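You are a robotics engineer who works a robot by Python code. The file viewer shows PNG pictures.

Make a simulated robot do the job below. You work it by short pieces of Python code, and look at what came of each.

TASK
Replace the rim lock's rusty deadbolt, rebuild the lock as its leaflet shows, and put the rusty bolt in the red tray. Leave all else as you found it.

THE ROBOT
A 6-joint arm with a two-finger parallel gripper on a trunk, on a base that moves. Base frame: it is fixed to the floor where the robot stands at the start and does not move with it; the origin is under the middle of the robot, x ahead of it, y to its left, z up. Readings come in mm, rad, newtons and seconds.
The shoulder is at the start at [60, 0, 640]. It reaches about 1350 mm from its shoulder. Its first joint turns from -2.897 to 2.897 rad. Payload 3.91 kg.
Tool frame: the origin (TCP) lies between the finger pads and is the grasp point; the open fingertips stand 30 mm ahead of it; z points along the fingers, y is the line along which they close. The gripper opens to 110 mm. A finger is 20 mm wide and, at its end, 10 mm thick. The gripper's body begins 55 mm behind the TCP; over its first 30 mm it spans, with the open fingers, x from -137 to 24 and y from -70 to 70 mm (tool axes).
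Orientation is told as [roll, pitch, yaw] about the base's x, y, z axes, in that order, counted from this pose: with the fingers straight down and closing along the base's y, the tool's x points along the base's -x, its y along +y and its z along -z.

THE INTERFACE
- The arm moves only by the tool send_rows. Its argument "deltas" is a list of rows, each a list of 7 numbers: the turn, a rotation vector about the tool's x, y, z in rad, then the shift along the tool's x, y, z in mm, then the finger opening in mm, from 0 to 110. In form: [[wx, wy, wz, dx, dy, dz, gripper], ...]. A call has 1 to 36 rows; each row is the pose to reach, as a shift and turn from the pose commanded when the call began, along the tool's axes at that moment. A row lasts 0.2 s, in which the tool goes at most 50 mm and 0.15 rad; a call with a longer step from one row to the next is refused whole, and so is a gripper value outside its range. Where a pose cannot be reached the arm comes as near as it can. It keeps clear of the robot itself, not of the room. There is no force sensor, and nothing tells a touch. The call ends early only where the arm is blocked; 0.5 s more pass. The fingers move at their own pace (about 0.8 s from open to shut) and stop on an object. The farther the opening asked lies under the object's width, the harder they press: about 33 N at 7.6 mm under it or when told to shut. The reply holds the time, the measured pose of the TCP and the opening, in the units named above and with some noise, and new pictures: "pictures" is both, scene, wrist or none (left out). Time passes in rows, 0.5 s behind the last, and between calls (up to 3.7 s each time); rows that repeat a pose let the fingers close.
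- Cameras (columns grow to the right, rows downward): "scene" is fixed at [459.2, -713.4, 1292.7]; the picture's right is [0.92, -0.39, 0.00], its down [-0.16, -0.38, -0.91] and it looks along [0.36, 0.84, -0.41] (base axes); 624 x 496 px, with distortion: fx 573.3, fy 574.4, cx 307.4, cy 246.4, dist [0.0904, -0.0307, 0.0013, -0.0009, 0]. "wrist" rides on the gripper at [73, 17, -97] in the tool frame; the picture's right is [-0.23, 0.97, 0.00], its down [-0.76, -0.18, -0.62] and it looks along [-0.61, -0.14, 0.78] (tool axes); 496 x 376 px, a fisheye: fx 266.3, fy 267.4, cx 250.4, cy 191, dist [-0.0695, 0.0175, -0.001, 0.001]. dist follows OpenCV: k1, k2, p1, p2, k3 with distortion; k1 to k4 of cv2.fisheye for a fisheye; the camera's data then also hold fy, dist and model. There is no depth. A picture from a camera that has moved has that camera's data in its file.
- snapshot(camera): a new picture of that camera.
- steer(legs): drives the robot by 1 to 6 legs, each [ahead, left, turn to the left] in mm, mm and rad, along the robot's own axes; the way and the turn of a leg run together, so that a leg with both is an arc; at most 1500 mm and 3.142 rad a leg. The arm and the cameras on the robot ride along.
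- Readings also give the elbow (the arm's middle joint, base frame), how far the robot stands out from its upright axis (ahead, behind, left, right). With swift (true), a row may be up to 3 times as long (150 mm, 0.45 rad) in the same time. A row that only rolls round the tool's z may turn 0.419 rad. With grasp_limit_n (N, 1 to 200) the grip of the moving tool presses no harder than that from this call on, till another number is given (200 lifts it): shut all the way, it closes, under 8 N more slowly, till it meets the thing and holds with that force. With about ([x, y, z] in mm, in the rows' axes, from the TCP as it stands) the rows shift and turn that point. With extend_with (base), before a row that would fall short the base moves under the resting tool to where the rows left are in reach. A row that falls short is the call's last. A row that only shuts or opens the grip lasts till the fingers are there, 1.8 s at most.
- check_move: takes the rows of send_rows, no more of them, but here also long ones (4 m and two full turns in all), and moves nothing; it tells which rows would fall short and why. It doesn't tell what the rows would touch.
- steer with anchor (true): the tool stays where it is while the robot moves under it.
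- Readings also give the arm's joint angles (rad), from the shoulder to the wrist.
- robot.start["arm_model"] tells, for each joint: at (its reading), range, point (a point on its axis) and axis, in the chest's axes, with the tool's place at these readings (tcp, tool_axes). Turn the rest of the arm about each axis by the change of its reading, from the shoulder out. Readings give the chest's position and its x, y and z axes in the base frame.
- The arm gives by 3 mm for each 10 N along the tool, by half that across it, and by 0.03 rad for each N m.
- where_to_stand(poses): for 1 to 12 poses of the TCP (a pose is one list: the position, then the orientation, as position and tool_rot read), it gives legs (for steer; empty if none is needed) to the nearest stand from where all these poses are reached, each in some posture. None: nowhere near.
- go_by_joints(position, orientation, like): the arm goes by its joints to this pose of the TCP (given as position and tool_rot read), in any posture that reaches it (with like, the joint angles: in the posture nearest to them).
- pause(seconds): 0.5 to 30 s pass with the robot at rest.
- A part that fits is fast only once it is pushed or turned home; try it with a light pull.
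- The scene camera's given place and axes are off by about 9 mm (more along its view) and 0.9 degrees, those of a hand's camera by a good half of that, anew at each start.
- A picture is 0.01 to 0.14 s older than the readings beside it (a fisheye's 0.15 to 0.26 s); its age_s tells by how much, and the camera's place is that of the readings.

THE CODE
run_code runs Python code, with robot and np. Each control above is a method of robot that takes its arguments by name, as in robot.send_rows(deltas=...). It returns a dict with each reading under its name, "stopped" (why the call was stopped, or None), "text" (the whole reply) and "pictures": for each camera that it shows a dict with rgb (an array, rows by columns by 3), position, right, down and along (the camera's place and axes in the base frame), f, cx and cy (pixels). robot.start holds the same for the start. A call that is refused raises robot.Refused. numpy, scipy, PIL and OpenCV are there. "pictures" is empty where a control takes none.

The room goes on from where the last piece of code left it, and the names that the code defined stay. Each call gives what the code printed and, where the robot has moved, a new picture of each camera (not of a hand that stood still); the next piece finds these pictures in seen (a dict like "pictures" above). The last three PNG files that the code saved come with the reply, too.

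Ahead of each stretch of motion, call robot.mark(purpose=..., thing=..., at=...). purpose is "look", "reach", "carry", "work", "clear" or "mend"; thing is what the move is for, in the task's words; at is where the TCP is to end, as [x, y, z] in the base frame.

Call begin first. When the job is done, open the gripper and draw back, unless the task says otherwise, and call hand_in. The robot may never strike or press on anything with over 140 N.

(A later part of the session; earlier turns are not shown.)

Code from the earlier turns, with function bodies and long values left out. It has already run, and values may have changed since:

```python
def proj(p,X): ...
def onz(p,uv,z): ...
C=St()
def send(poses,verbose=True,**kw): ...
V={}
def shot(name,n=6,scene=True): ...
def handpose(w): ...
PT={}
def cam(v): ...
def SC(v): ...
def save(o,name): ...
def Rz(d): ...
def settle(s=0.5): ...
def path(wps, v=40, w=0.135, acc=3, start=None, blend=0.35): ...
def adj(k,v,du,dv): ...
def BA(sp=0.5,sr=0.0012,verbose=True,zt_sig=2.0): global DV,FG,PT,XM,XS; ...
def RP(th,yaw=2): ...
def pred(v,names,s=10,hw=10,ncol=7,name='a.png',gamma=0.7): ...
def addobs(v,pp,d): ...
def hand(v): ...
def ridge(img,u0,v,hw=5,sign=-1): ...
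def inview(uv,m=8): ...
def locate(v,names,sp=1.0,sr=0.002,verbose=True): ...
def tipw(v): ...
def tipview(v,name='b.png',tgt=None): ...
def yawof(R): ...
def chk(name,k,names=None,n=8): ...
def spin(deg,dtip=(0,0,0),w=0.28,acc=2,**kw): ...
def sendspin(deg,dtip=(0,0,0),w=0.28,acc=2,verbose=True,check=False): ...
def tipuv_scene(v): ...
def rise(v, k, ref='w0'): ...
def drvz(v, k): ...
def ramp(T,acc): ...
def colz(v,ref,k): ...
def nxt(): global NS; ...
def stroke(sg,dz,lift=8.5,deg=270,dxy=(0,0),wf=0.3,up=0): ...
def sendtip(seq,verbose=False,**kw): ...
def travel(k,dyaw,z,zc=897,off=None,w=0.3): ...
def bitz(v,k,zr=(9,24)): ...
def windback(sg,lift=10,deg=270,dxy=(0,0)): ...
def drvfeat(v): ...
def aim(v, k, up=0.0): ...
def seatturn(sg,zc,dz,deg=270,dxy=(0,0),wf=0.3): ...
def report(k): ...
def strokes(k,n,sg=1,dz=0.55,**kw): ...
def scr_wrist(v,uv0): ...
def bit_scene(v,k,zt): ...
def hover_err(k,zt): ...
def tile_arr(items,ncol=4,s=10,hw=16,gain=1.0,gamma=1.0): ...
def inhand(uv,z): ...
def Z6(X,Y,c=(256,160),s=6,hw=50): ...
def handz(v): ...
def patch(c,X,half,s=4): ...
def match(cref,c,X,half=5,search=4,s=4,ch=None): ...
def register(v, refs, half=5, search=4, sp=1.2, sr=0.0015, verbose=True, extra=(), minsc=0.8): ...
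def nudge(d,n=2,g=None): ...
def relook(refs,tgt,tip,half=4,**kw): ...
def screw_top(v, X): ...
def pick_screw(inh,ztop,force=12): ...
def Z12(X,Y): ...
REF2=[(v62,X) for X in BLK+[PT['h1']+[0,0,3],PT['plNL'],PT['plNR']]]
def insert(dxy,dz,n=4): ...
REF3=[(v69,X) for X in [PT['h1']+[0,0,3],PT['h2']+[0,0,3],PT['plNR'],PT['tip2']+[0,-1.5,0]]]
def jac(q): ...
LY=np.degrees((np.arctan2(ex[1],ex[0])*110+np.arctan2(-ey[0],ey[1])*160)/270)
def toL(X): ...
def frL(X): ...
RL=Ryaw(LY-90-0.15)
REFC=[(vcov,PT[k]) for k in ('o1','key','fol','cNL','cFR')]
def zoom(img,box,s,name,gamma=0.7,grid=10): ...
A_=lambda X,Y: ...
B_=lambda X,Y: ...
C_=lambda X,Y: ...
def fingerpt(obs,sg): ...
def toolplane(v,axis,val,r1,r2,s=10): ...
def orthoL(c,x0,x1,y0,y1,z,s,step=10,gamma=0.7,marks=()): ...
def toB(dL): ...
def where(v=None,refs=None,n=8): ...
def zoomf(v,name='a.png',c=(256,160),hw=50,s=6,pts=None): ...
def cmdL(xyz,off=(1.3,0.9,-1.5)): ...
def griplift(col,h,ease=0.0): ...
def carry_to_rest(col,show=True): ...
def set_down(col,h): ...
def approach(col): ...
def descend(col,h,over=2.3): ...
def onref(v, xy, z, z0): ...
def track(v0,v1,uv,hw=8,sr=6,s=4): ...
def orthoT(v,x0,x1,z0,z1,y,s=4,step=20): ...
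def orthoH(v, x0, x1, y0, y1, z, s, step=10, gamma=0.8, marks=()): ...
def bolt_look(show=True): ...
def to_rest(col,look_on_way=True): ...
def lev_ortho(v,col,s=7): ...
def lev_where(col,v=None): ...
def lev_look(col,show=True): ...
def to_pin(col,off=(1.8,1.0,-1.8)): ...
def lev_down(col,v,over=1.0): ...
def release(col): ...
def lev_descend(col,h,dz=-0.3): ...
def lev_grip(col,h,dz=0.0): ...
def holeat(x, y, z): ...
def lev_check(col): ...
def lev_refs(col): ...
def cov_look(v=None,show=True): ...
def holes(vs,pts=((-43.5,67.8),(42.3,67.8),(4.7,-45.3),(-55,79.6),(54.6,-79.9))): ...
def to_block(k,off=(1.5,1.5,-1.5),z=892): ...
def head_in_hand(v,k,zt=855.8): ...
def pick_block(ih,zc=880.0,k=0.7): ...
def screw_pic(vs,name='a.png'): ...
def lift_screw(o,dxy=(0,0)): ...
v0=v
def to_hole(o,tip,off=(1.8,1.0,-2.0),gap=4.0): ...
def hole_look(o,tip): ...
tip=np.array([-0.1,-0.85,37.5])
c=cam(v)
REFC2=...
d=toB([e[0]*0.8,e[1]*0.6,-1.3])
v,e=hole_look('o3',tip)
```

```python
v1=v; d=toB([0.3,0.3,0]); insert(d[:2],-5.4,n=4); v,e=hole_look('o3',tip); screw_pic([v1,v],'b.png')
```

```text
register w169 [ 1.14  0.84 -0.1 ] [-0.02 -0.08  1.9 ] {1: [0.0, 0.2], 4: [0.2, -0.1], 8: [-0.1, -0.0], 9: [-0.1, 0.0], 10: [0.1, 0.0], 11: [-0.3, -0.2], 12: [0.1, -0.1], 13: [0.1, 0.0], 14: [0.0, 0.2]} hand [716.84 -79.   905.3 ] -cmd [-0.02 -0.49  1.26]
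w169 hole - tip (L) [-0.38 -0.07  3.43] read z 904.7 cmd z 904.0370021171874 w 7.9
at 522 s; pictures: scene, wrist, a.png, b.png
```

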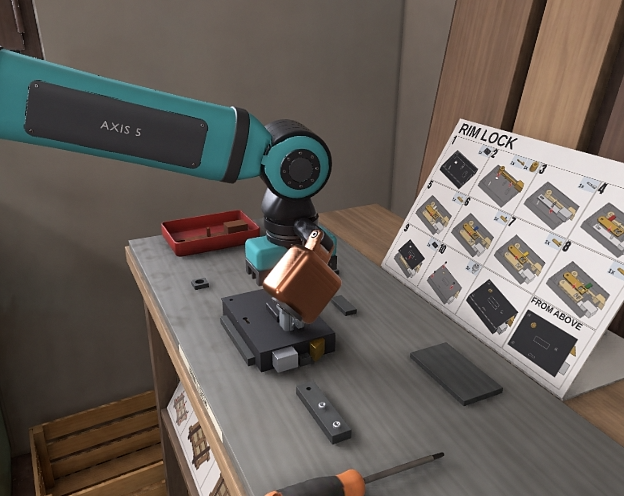

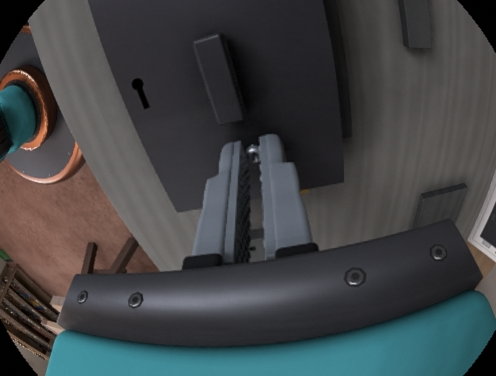

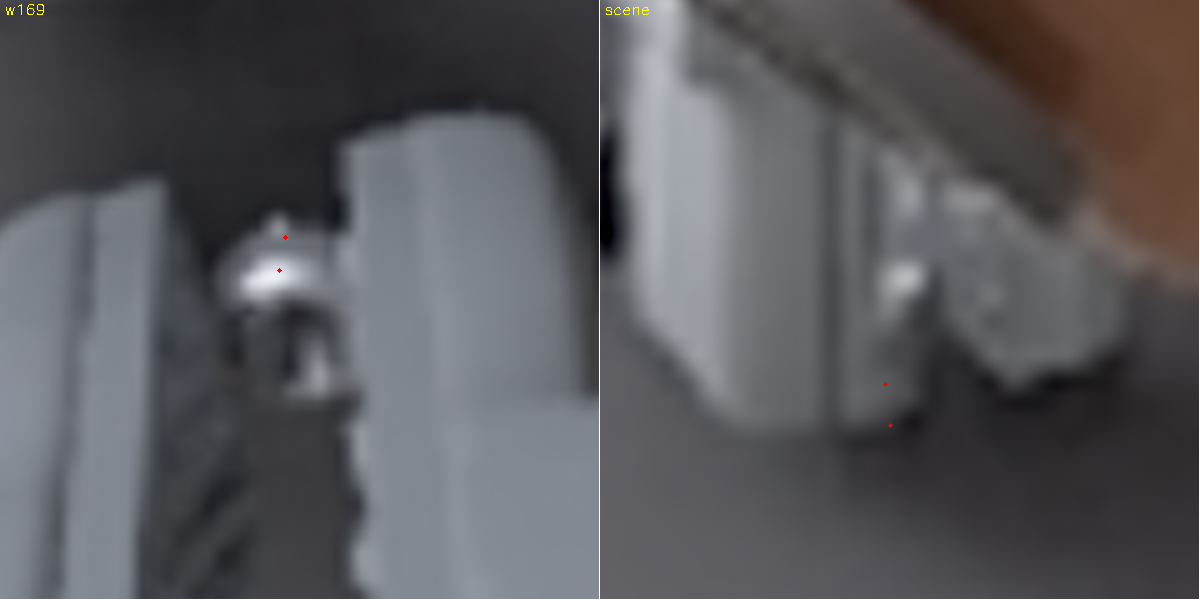

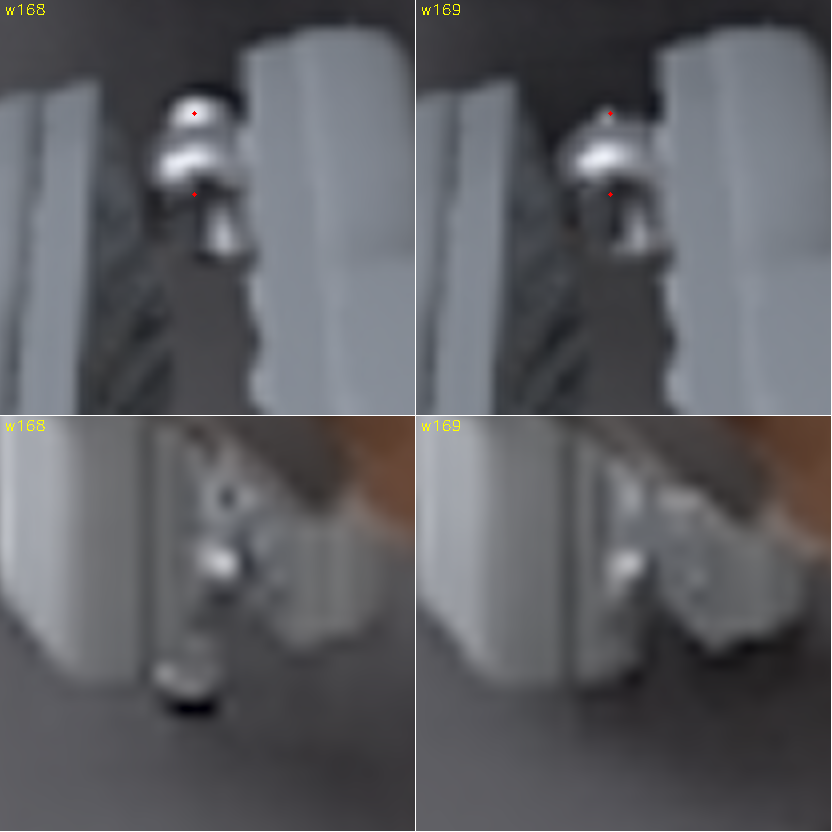

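```python
p=C.p+toB([-0.2,0,-1.3]); send([(p,RL,0),(p,RL,0)],verbose=False); v1=nxt(); settle(); shot(v1,8); register(v1,REFC2,half=5,verbose=False); print(toL(hand(v1)[0]),hand(v1)[0]-C.p)
robot.mark(purpose='clear',thing='cover screw',at=(p+[0,0,20]).round().tolist())
send([(p+[0,0,0.3],RL,17)],verbose=False); v=nxt(); settle(); shot(v,8); register(v,REFC2,half=5,verbose=False); print(toL(hand(v)[0]))
screw_pic([v1,v],'b.png'); ih=head_in_hand(v,'o3',878.3)
```

```text
[  5.95 -45.13 905.22] [ 0.16 -0.49  2.48]
[  4.85 -45.07 902.85]
w171 hand [  4.85 -45.07 902.85] head L [  5.42 -45.43 878.3 ] in hand [-0.38  0.61 24.55] wd 17.0 read z 902.6 cmd z 903.0370021171874
at 524 s; pictures: scene, wrist, b.png, a.png
```

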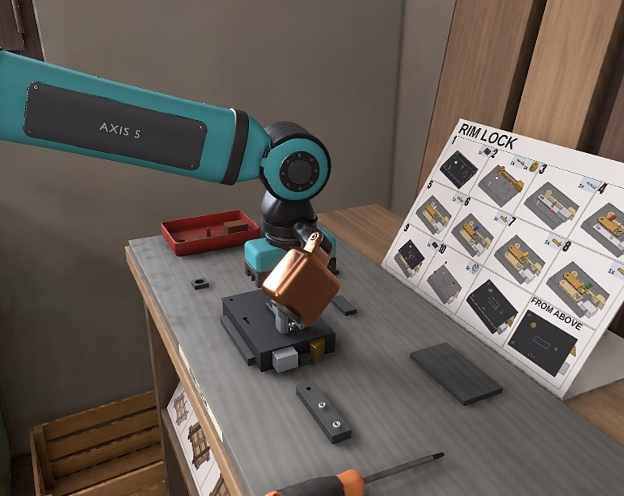

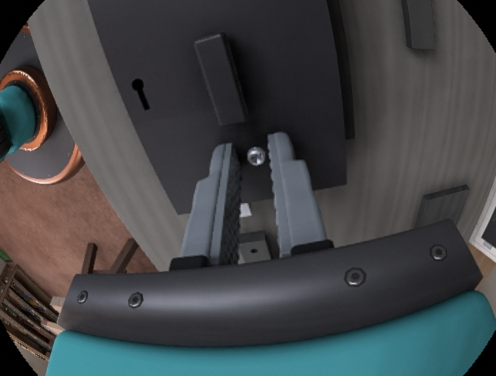

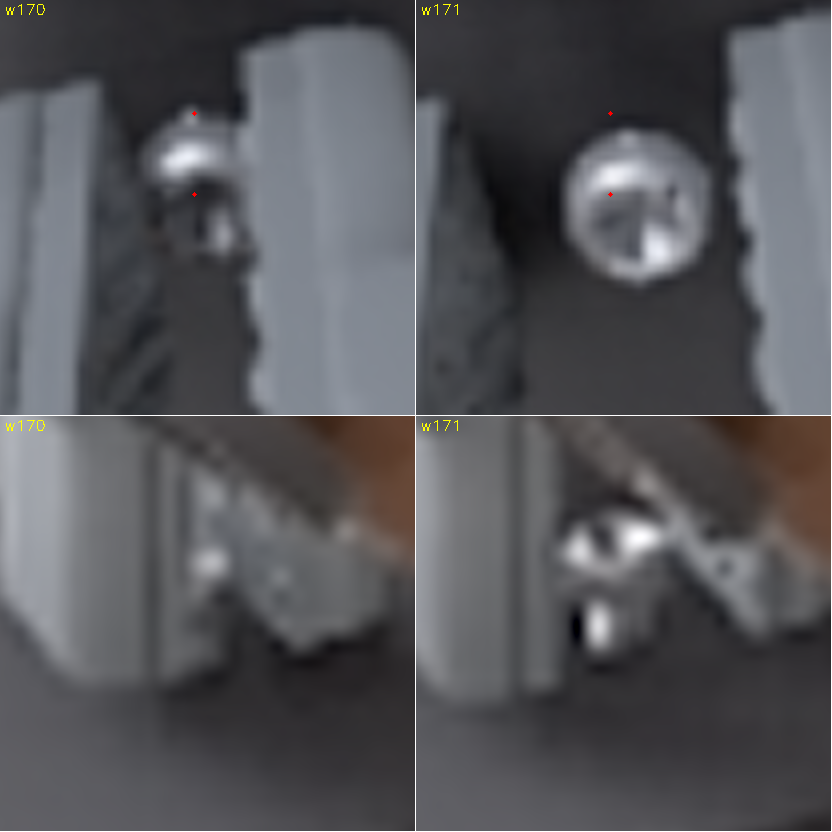

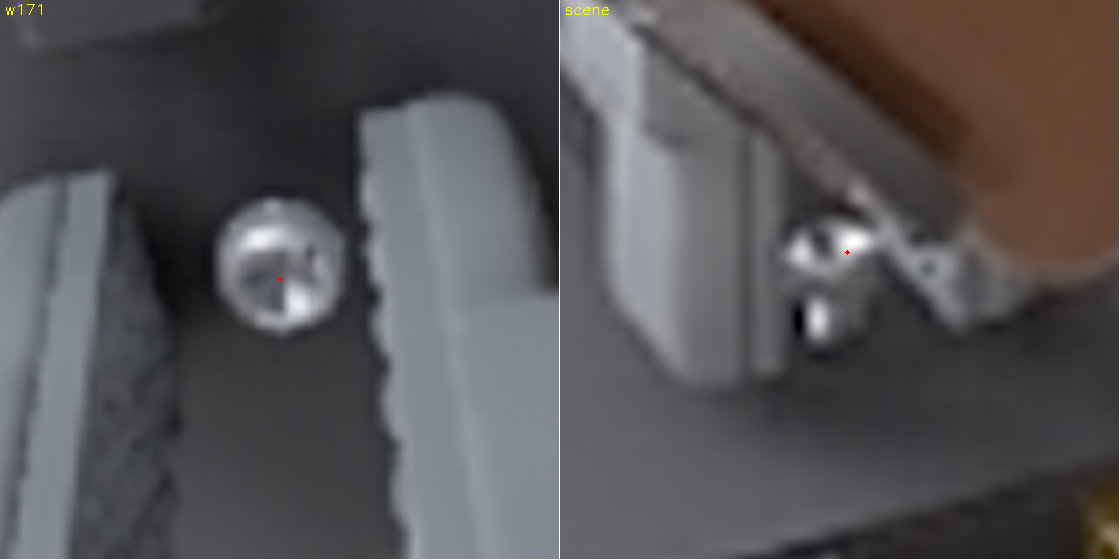

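```python
vs3=v; v=to_block('h2',off=(1.0,2.2,-2.0)); register(v,REF2,half=4); ih=head_in_hand(v,'h2')
def scene_screws(vs,ks=('s1','s2','s3'),name='b.png'):
    save(np.vstack([tile_arr([(V[x]['S']['f32'],tuple(proj(SC(x),PT[k]+[0,0,1])[0]),x+k) for k in ks],s=16,hw=10,gamma=0.7) for x in vs]),name)
scene_screws(('w49',v))
```

```text
register w172 [0.27 0.8  0.82] [0.16 0.04 0.55] {0: [-0.2, -0.0], 1: [0.1, 0.1], 4: [0.1, -0.1]} hand [ 697.23 -219.01  892.76] -cmd [-0.1  -0.15  2.76]
w172 hand [ -18.96 -184.29  892.76] head L [ -21.33 -186.48  855.8 ] in hand [-2.3  -2.25 36.96] wd 15.875 read z 891.4 cmd z 890.0
at 527 s; pictures: scene, wrist, a.png, b.png
```

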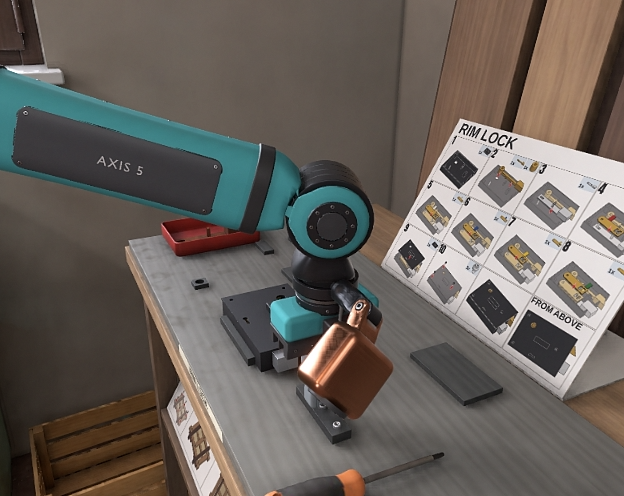

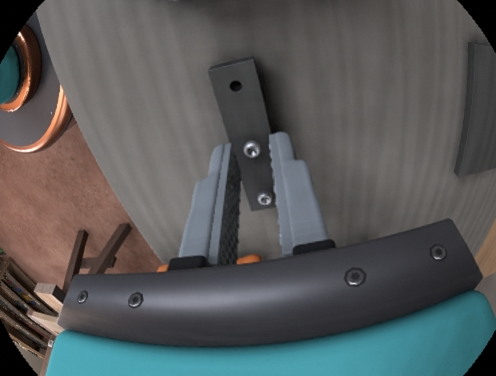

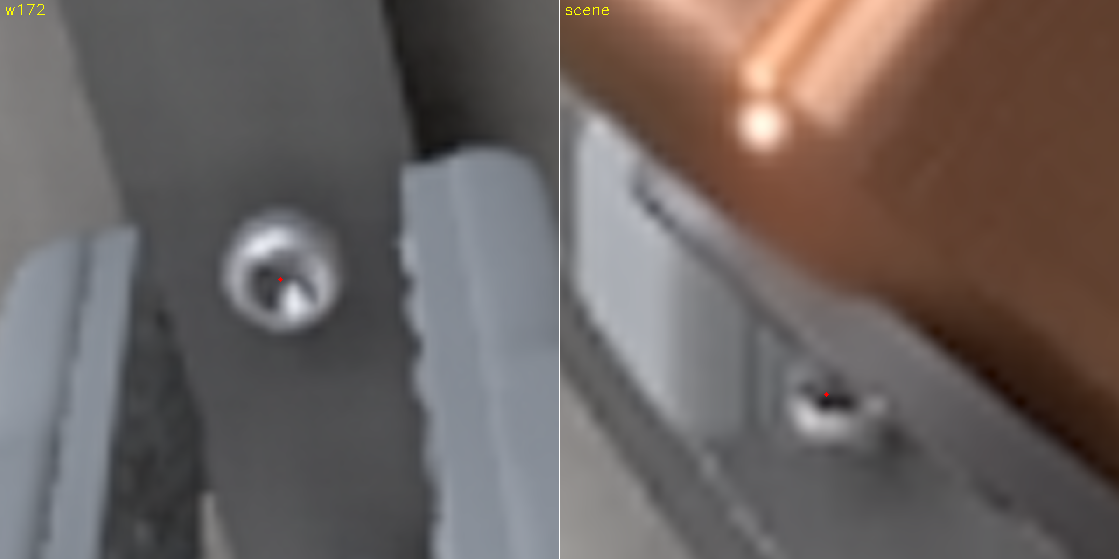

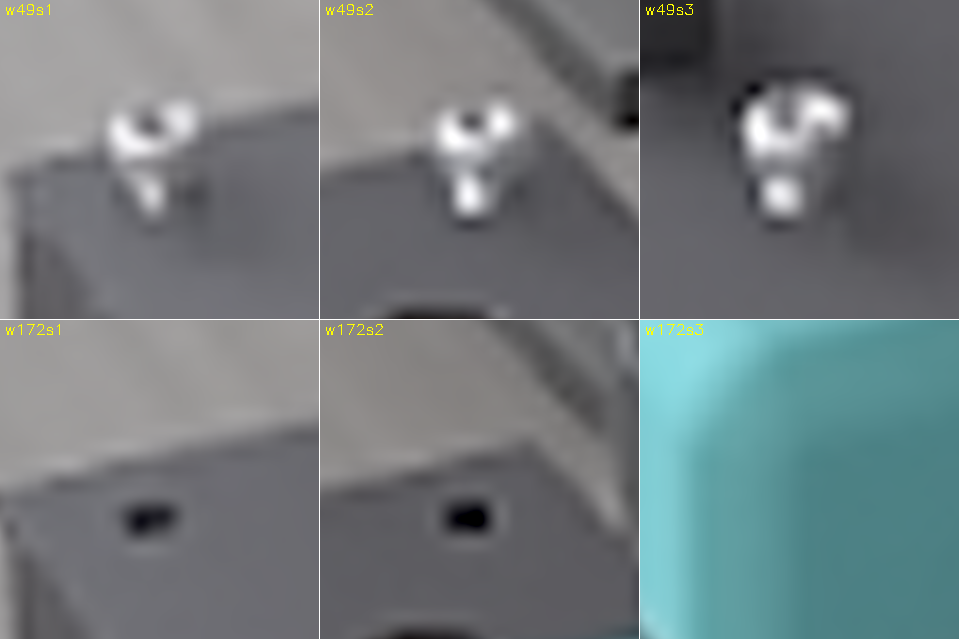

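```python
v0=pick_block(ih,k=0.75); screw_pic([v0,'w165'],'b.png')
```

```text
w173 hand [ -21.04 -187.77  882.8 ] read z 883.1 w 7.8
at 529 s; pictures: scene, wrist, b.png
```

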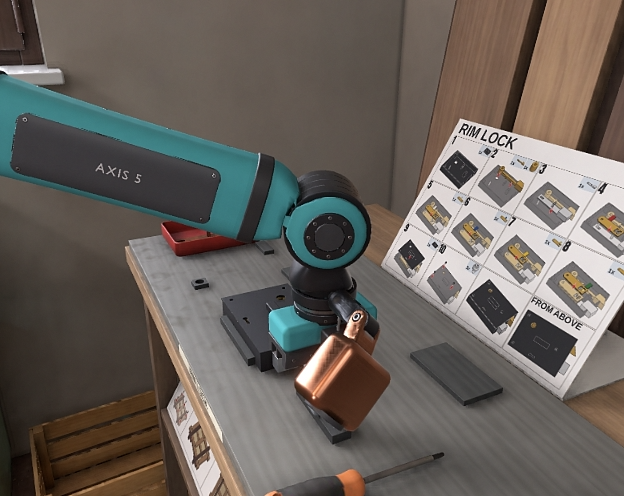

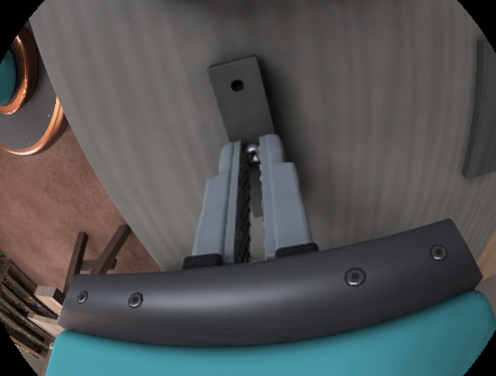

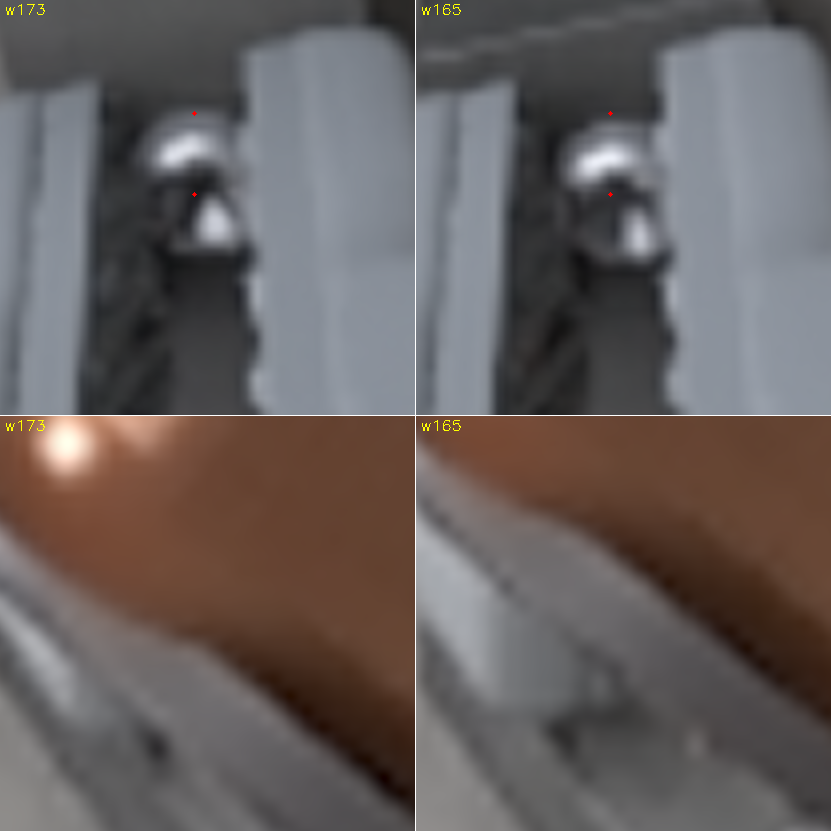

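```python
v=lift_screw('o2',(0.2,0.0)); screw_pic([v0,v,'w166'])
```

```text
w174 hand [ -22.63 -186.46  896.09] w 7.8
at 531 s; pictures: scene, wrist, a.png
```

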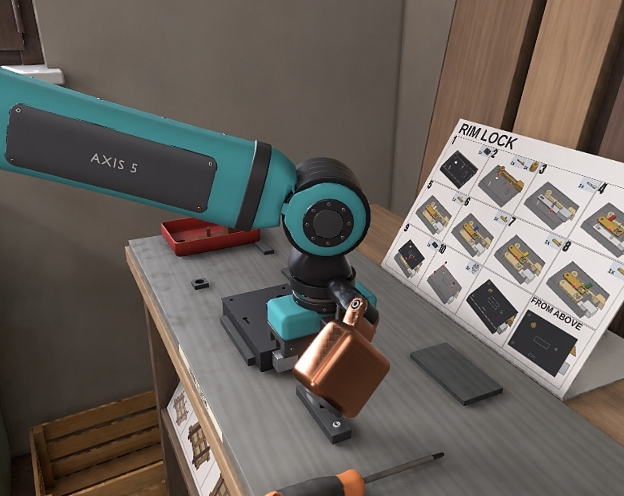

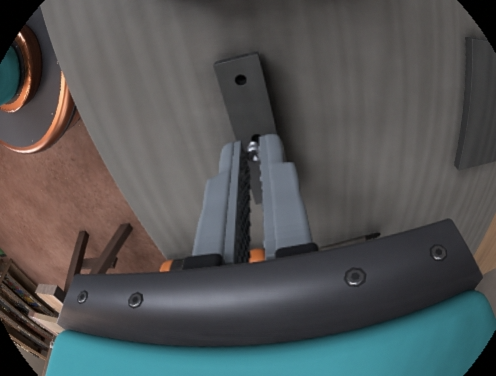

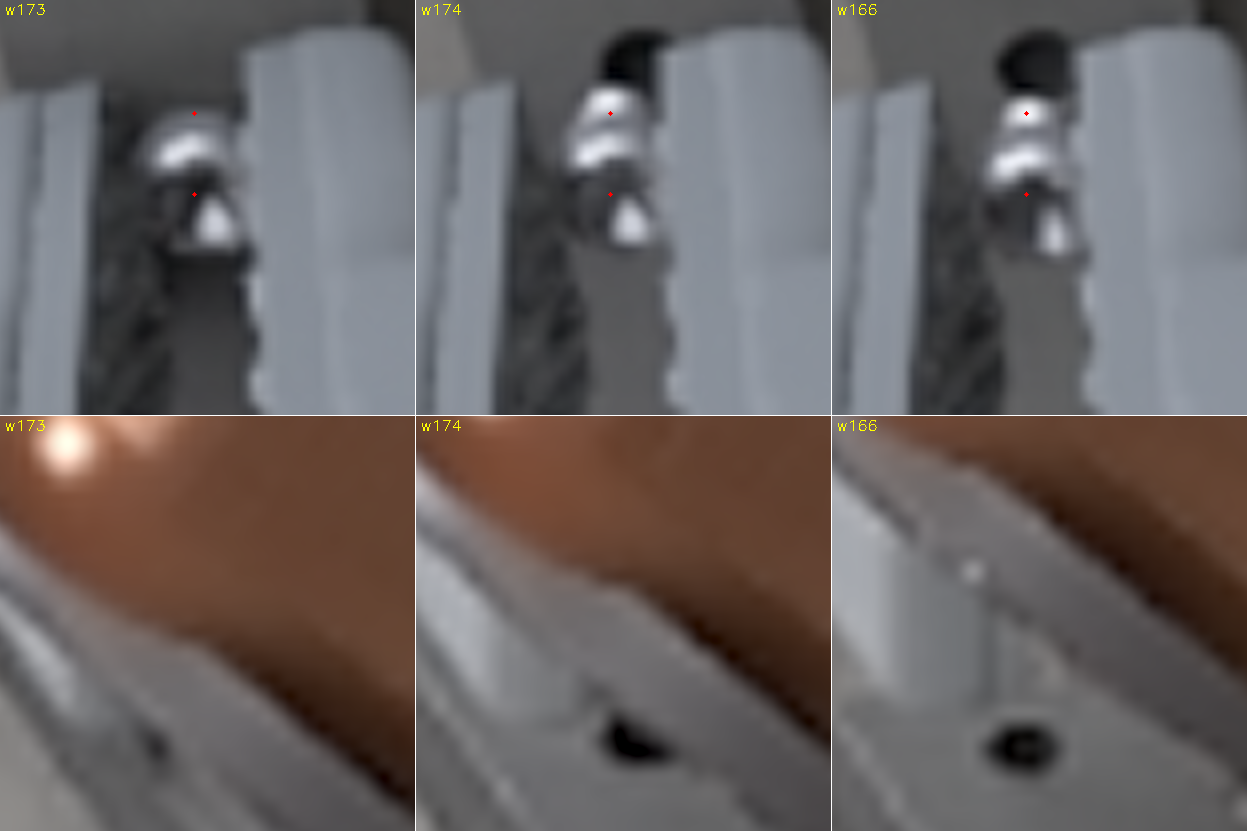

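```python
REFC2=[r for r in REFC2 if r[0]!='w59']+[('w59',PT['cFL'])]
tip=np.array([0.65,-1.0,37.5]); v,e=to_hole('o2',tip,off=(1.0,0.6,-1.5))
```

```text
register w175 [ 1.03  0.22 -1.93] [-0.22  0.14  1.22] {0: [-0.1, -0.4], 1: [0.0, 0.1], 3: [0.6, 1.4], 13: [0.0, 0.0], 14: [-0.1, -0.2]} hand [750.22  32.04 910.3 ] -cmd [-0.77 -3.51 -0.75]
w175 hole - tip (L) [-0.19  2.9  -1.75] read z 911.9 cmd z 911.0570789282665 w 7.8
at 535 s; pictures: scene, wrist, a.png
```

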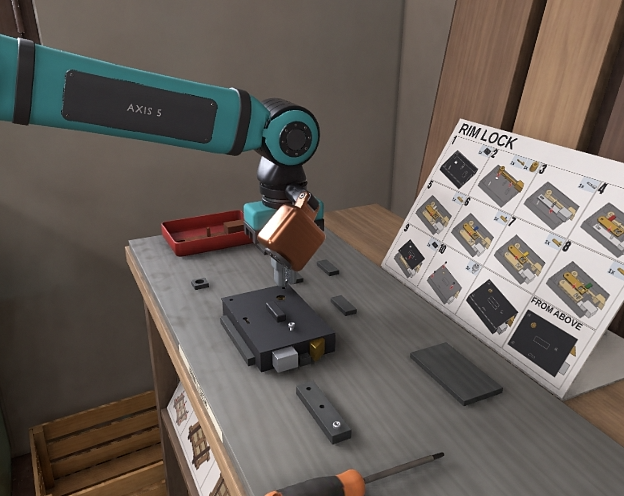

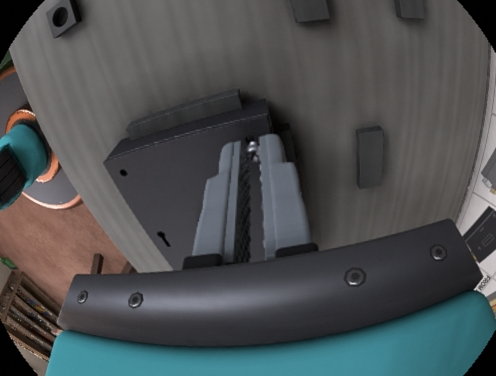

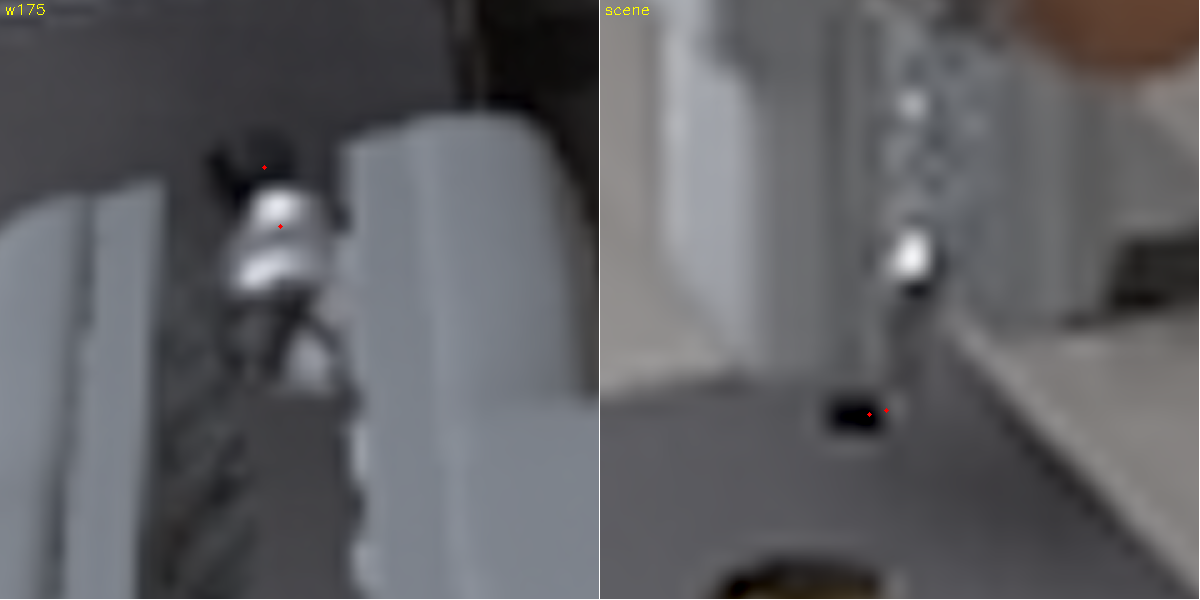

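```python
uvh=np.array([254+(251-300)/10,152+(168-300)/10])
for sp in (1.2,0.5):
    register(v,REFC2,half=5,extra=[(PT['o2'],uvh)],sp=sp); hp,hR=hand(v); print((PT['o2']-(hp+hR@tip))@Rz(LY))
print(handpose(V[v])[0],V[v]['read'][0])
save(np.hstack([orthoL(cam(x),-70,75,-10,110,871,5,gamma=0.5,marks=[(42.4,68.1),(-43.4,67.8),(54.9,79.9),(-55,79.6)]) for x in ('w59',v)]),'a.png')
scene_screws(('w49',v))
```

```text
register w175 [ 1.26  0.32 -1.71] [-0.15  0.12  0.6 ] {'x': [1.0, -0.0], 0: [-0.2, -0.4], 1: [-0.0, 0.1], 3: [0.6, 1.5], 13: [-0.0, 0.0], 14: [-0.5, -0.1]} hand [750.45  32.15 910.53] -cmd [-0.54 -3.4  -0.53]
[-0.43  2.8  -1.97]
register w175 [ 1.25  0.36 -1.6 ] [-0.01 -0.21  0.69] {'x': [1.0, -0.0], 0: [-0.1, -0.4], 1: [-0.0, 0.0], 3: [0.6, 1.5], 13: [-0.0, -0.0], 14: [-0.5, -0.1]} hand [750.45  32.19 910.63] -cmd [-0.54 -3.36 -0.43]
[-0.44  2.76 -2.07]
[749.19  31.83 912.24] [750.6  33.5 911.9]
at 535 s; pictures: a.png, b.png
```

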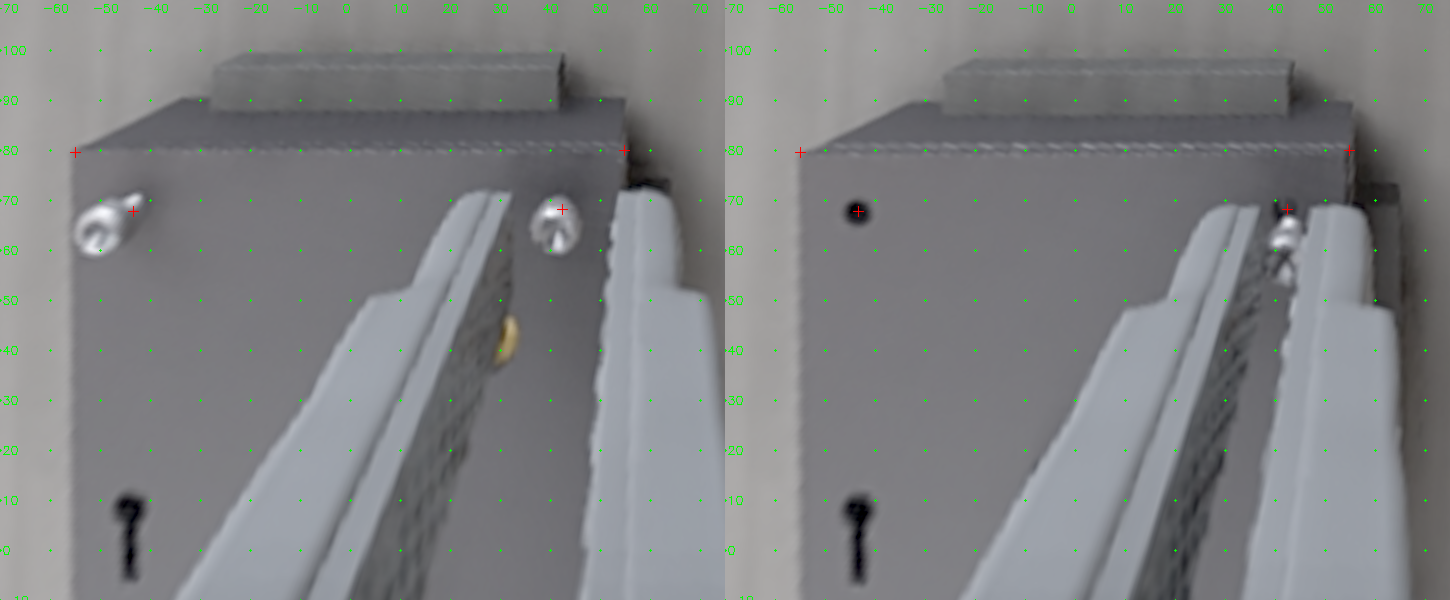

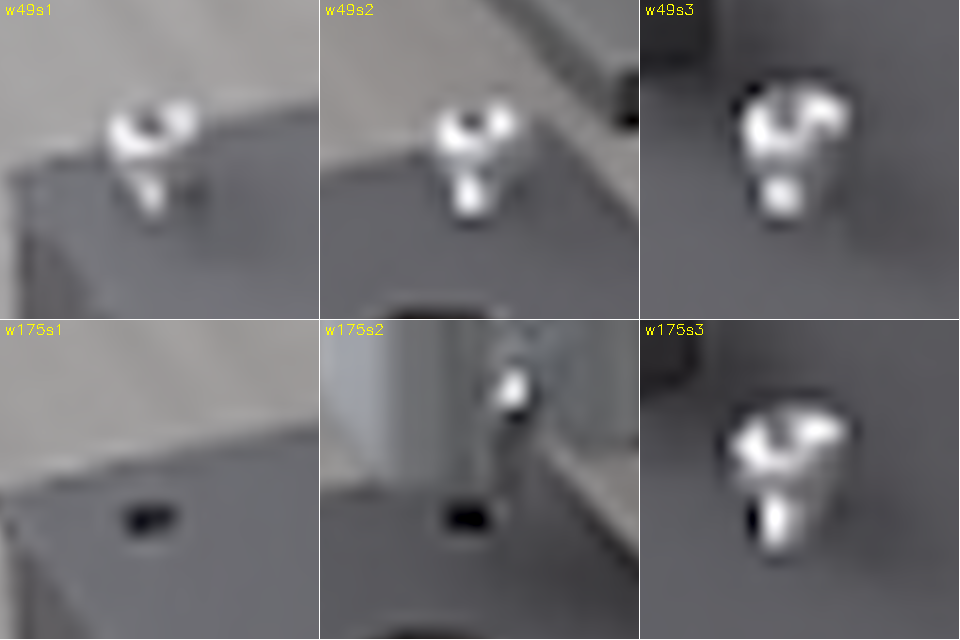

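```python
c=cam(v); REFC3=[(v,onz(c,proj(c,frL([x,y,871.1])),871.1)[0]) for x,y in ((-43.4,67.8),(-55,79.6),(54.9,79.9),(-43.3,8.2),(-43.3,-4))]+[(v,onz(c,[uv],z)[0]) for uv,z in (((240,91),853),((127,125),853),((357,128),847),((382,127),847),((382,185),847),((359,187),847),((328,20),847),((296,21),847))]
REFC2_=REFC2; REFC2=REFC3
nudge(toB([-0.6,2.1,-0.4]),n=3); v,e=hole_look('o2',tip)
```

```text
register w176 [-0.1  -1.35 -0.82] [0.45 0.65 0.35] {0: [-0.0, -0.1], 1: [-0.1, 0.0], 2: [0.2, 0.1], 3: [-0.1, -0.1], 4: [0.1, 0.1], 5: [0.1, 0.5], 6: [0.1, 0.1], 7: [-0.2, -0.0], 8: [-0.0, -0.0], 9: [-0.1, 0.2], 10: [-0.1, -0.3], 11: [0.1, -0.3], 12: [-0.1, -0.1]} hand [749.41  35.79 911.07] -cmd [-0.9  -1.83  0.42]
w176 hole - tip (L) [ 0.49 -0.87 -2.51] read z 910.7 cmd z 910.6570789282665 w 7.8
at 536 s; pictures: scene, wrist, a.png
```

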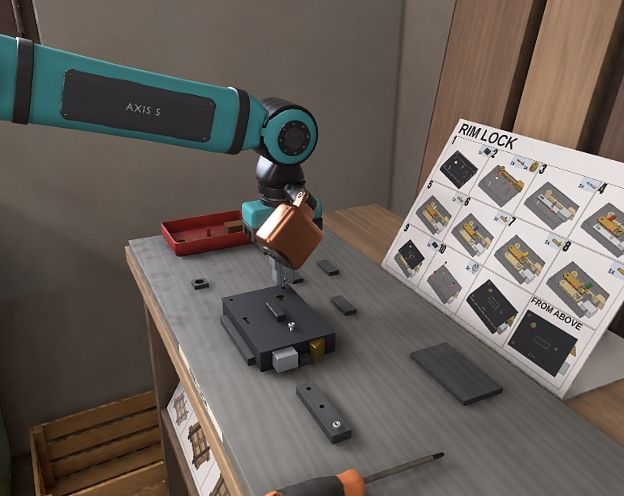

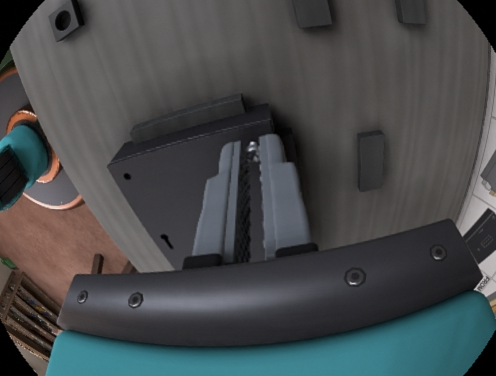

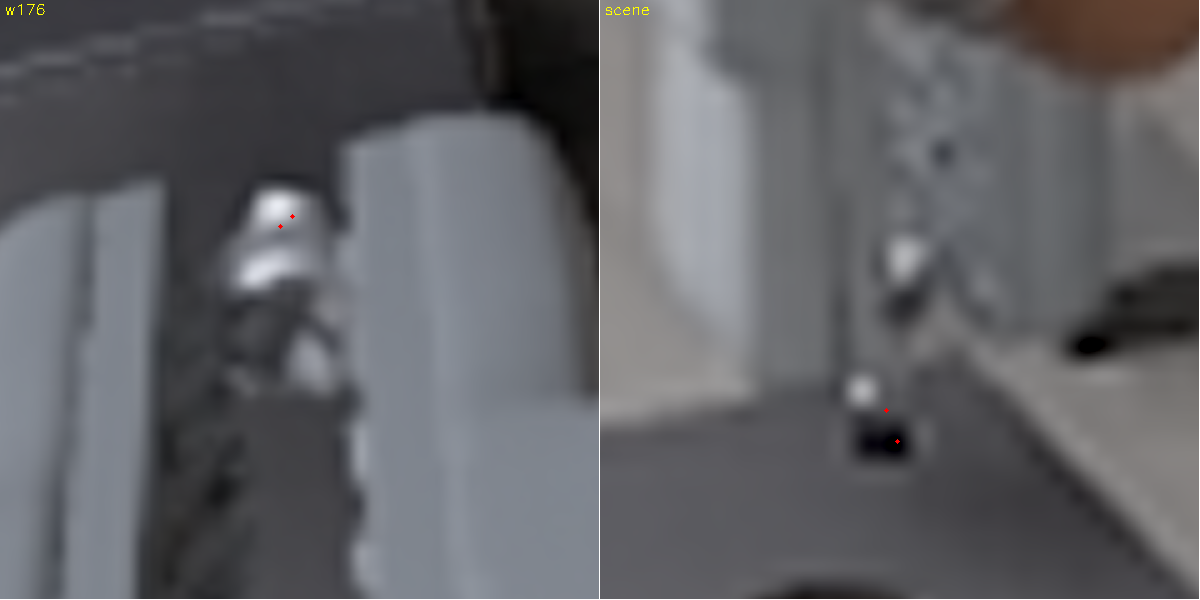

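```python
v1=v; d=toB([-0.2,-0.4,0]); insert(d[:2],-6.2,n=4); v,e=hole_look('o2',tip); screw_pic([v1,v,'w169'],'b.png')
```

```text
register w177 [-0.1  -1.   -1.29] [1.05 0.49 1.83] {0: [0.0, -0.0], 1: [0.1, 0.0], 2: [0.2, 0.0], 3: [-0.0, -0.1], 4: [0.0, -0.1], 5: [0.0, 0.7], 6: [-0.3, 0.4], 7: [-0.2, 0.2], 8: [-0.3, 0.0], 9: [0.2, -0.1], 10: [0.0, -0.2], 11: [-0.0, -0.2], 12: [0.1, -0.2]} hand [749.61  34.37 904.84] -cmd [-0.52 -2.85  0.38]
w177 hole - tip (L) [0.23 0.59 3.72] read z 905.2 cmd z 904.4570789282665 w 7.8
at 538 s; pictures: scene, wrist, a.png, b.png
```

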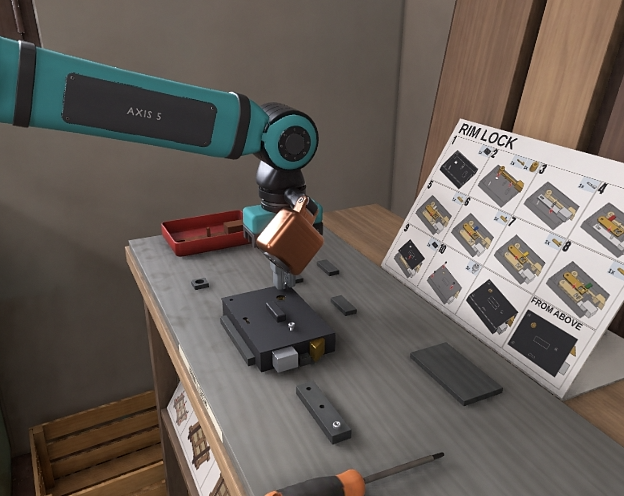

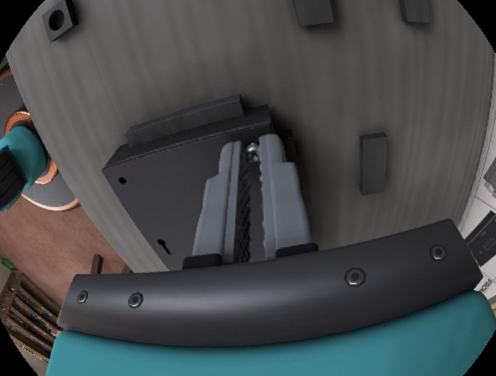

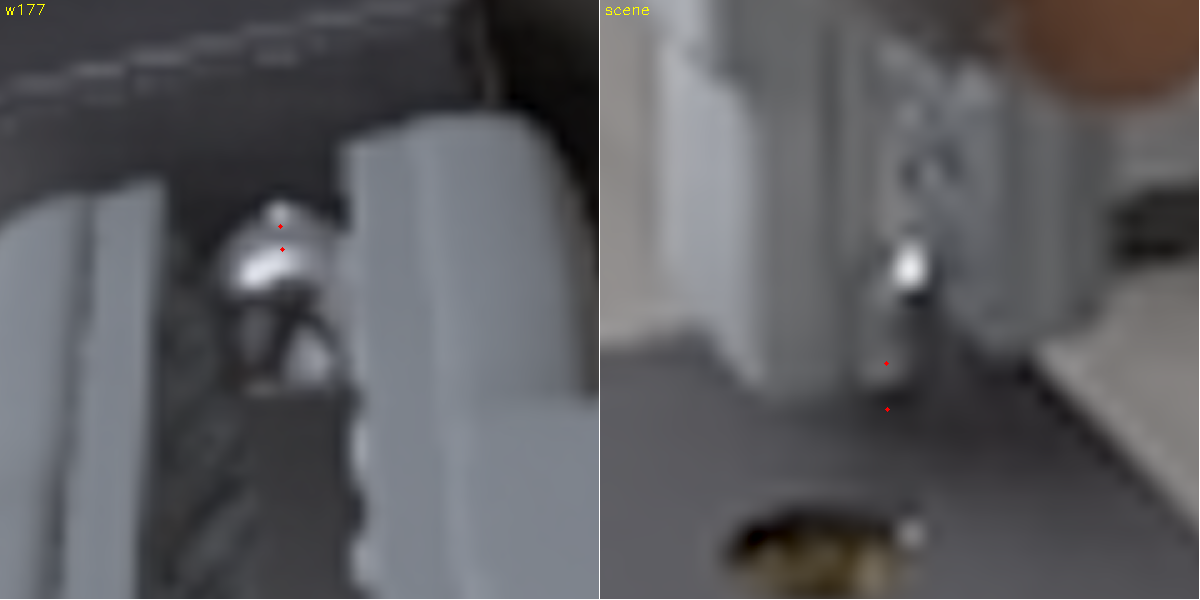

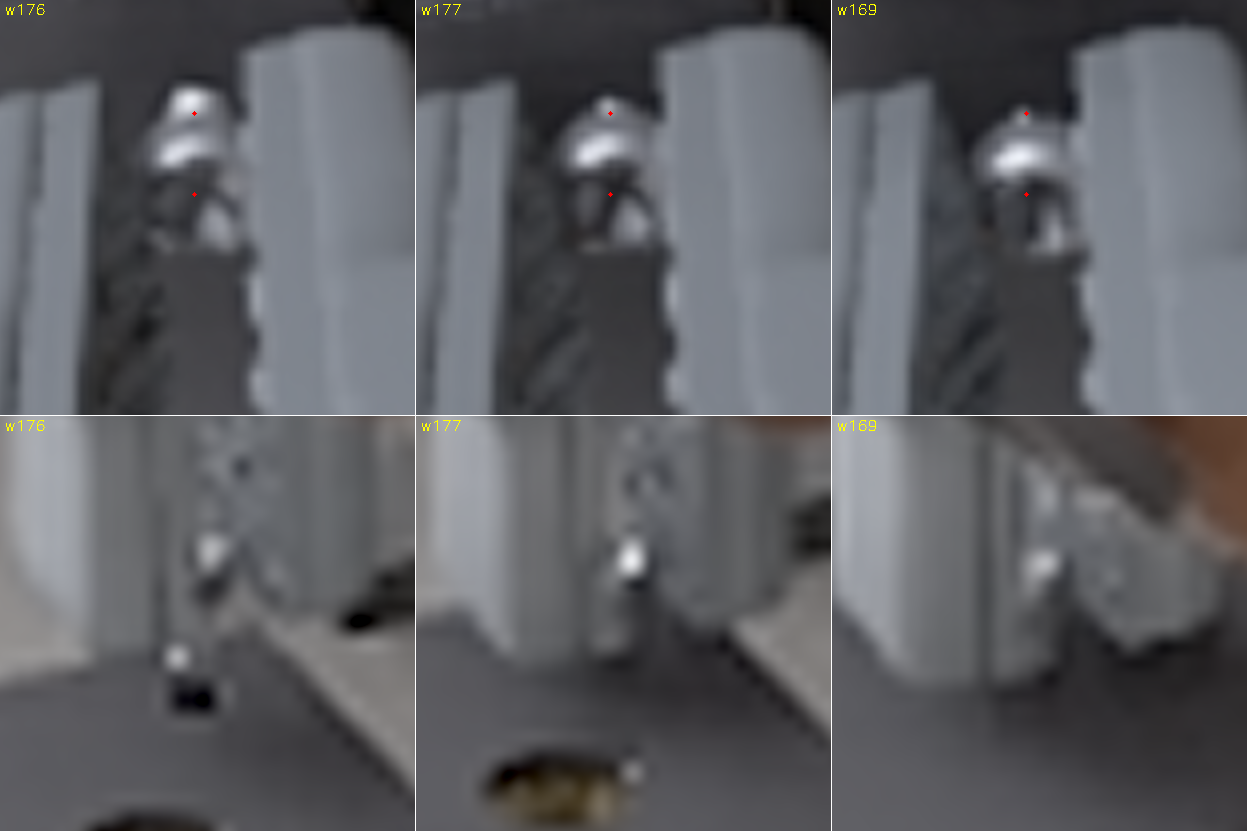

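```python
p=C.p+toB([0,0.5,-1.5]); send([(p,RL,0),(p,RL,0)],verbose=False)
robot.mark(purpose='clear',thing='cover screw',at=(p+[0,0,20]).round().tolist())
send([(p+[0,0,0.3],RL,17)],verbose=False); v=nxt(); settle(); shot(v,8); register(v,REFC2,half=5,verbose=False); vs2=v
ih=head_in_hand(v,'o2',878.3); scene_screws(('w49',v))
```

```text
w178 hand [ 42.71  67.16 905.09] head L [ 42.68  67.72 878.3 ] in hand [ 0.41  0.03 26.8 ] wd 15.75 read z 906.1 cmd z 903.2570789282664
at 539 s; pictures: scene, wrist, a.png, b.png
```

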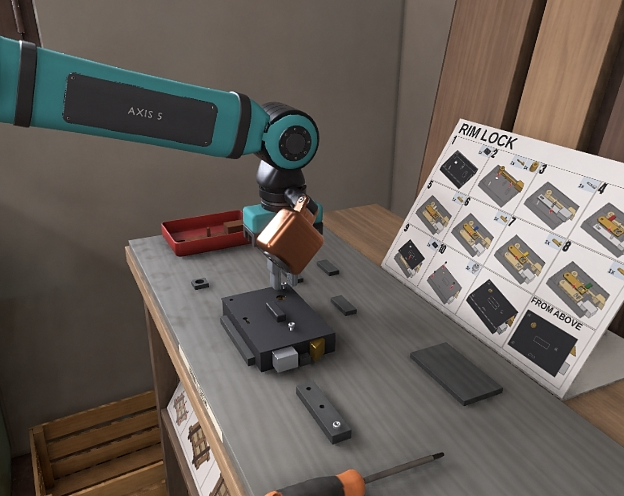

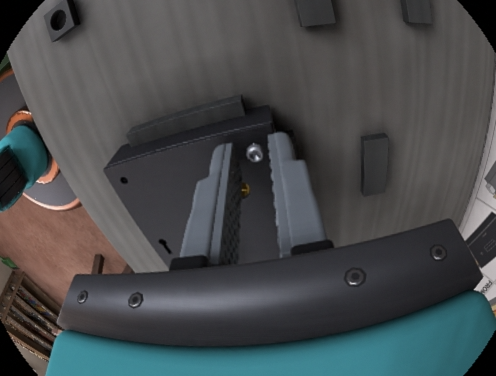

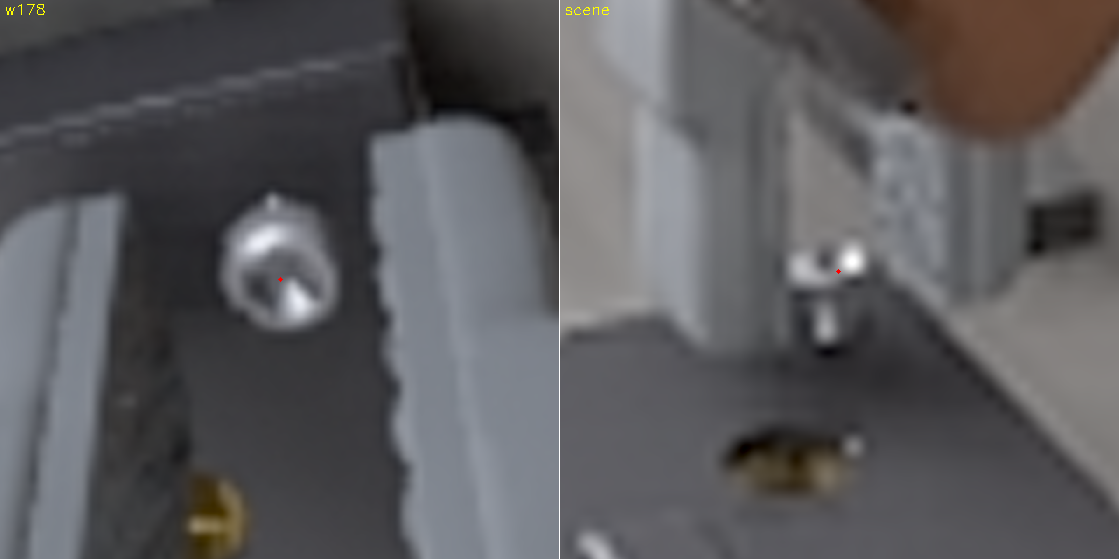

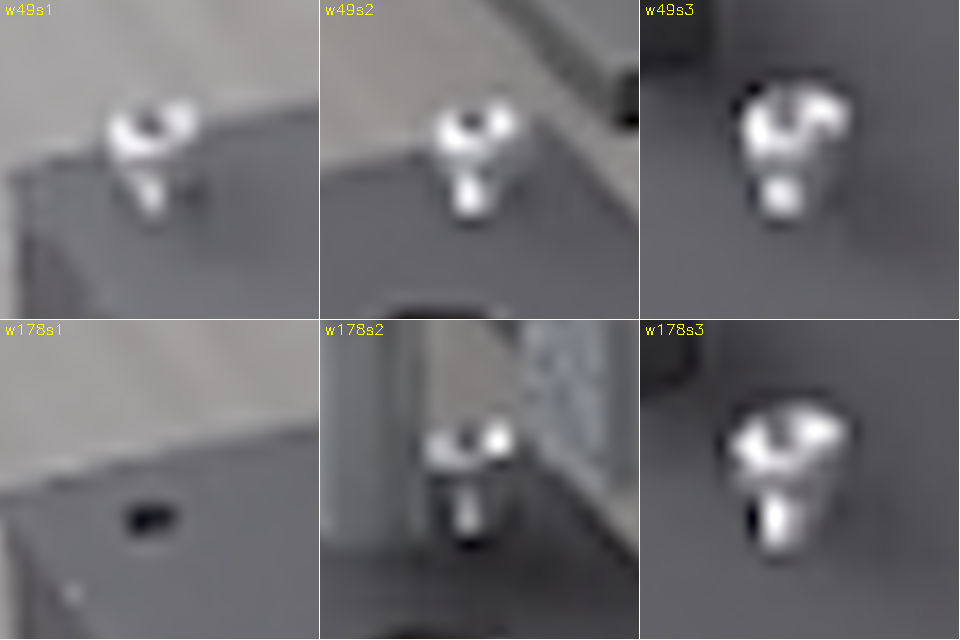

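```python
v=to_block('h3',off=(1.0,1.0,-2.0)); register(v,REF3,half=4); ih=head_in_hand(v,'h3')
```

```text
register w179 [0.24 1.99 0.59] [ 0.11 -0.33  0.15] {2: [0.2, -0.0], 3: [-0.1, -0.0]} hand [ 697.91 -256.33  891.96] -cmd [-0.62 -0.25  1.96]
w179 hand [ -19.7  -221.61  891.96] head L [ -20.3  -222.74  855.8 ] in hand [-1.03 -0.46 36.16] wd 15.625 read z 889.9 cmd z 890.0
at 543 s; pictures: scene, wrist, a.png
```

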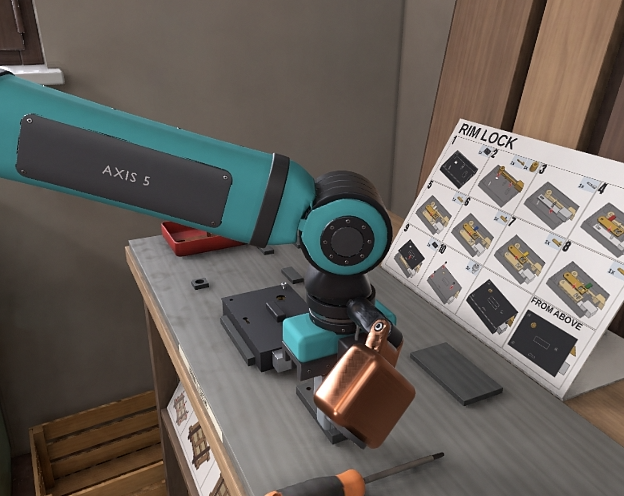

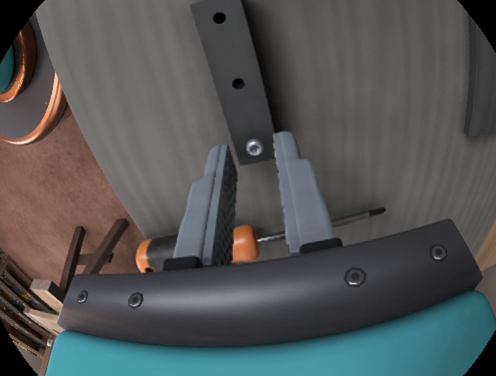

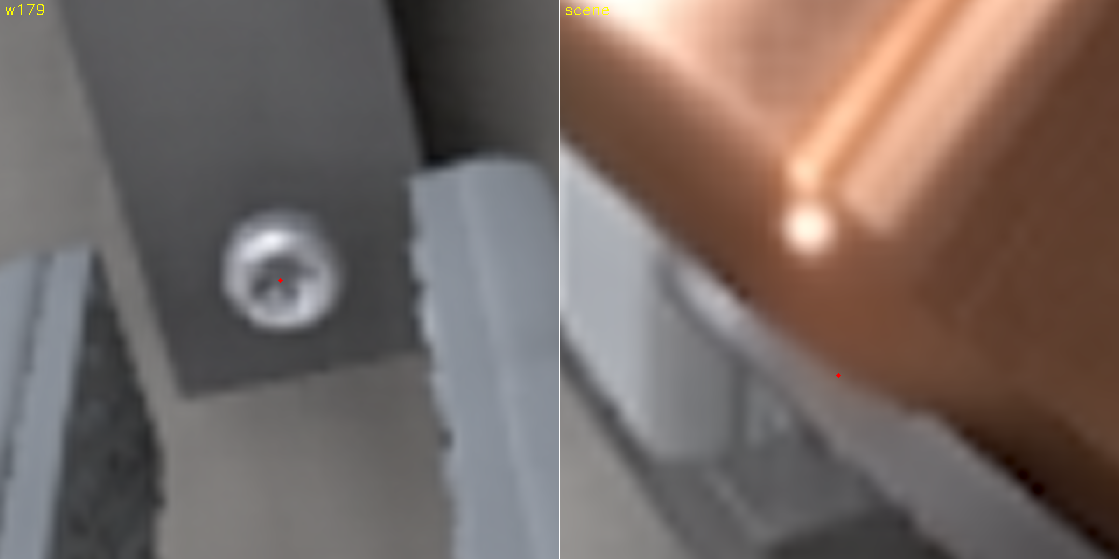

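```python
print(V[v]['gw']); v0=pick_block(ih,k=0.6,zc=879.8); screw_pic([v0,'w165','w173'],'b.png')
```

```text
19.1
w180 hand [ -22.04 -224.67  882.95] read z 882.1 w 8.3
at 546 s; pictures: scene, wrist, b.png
```

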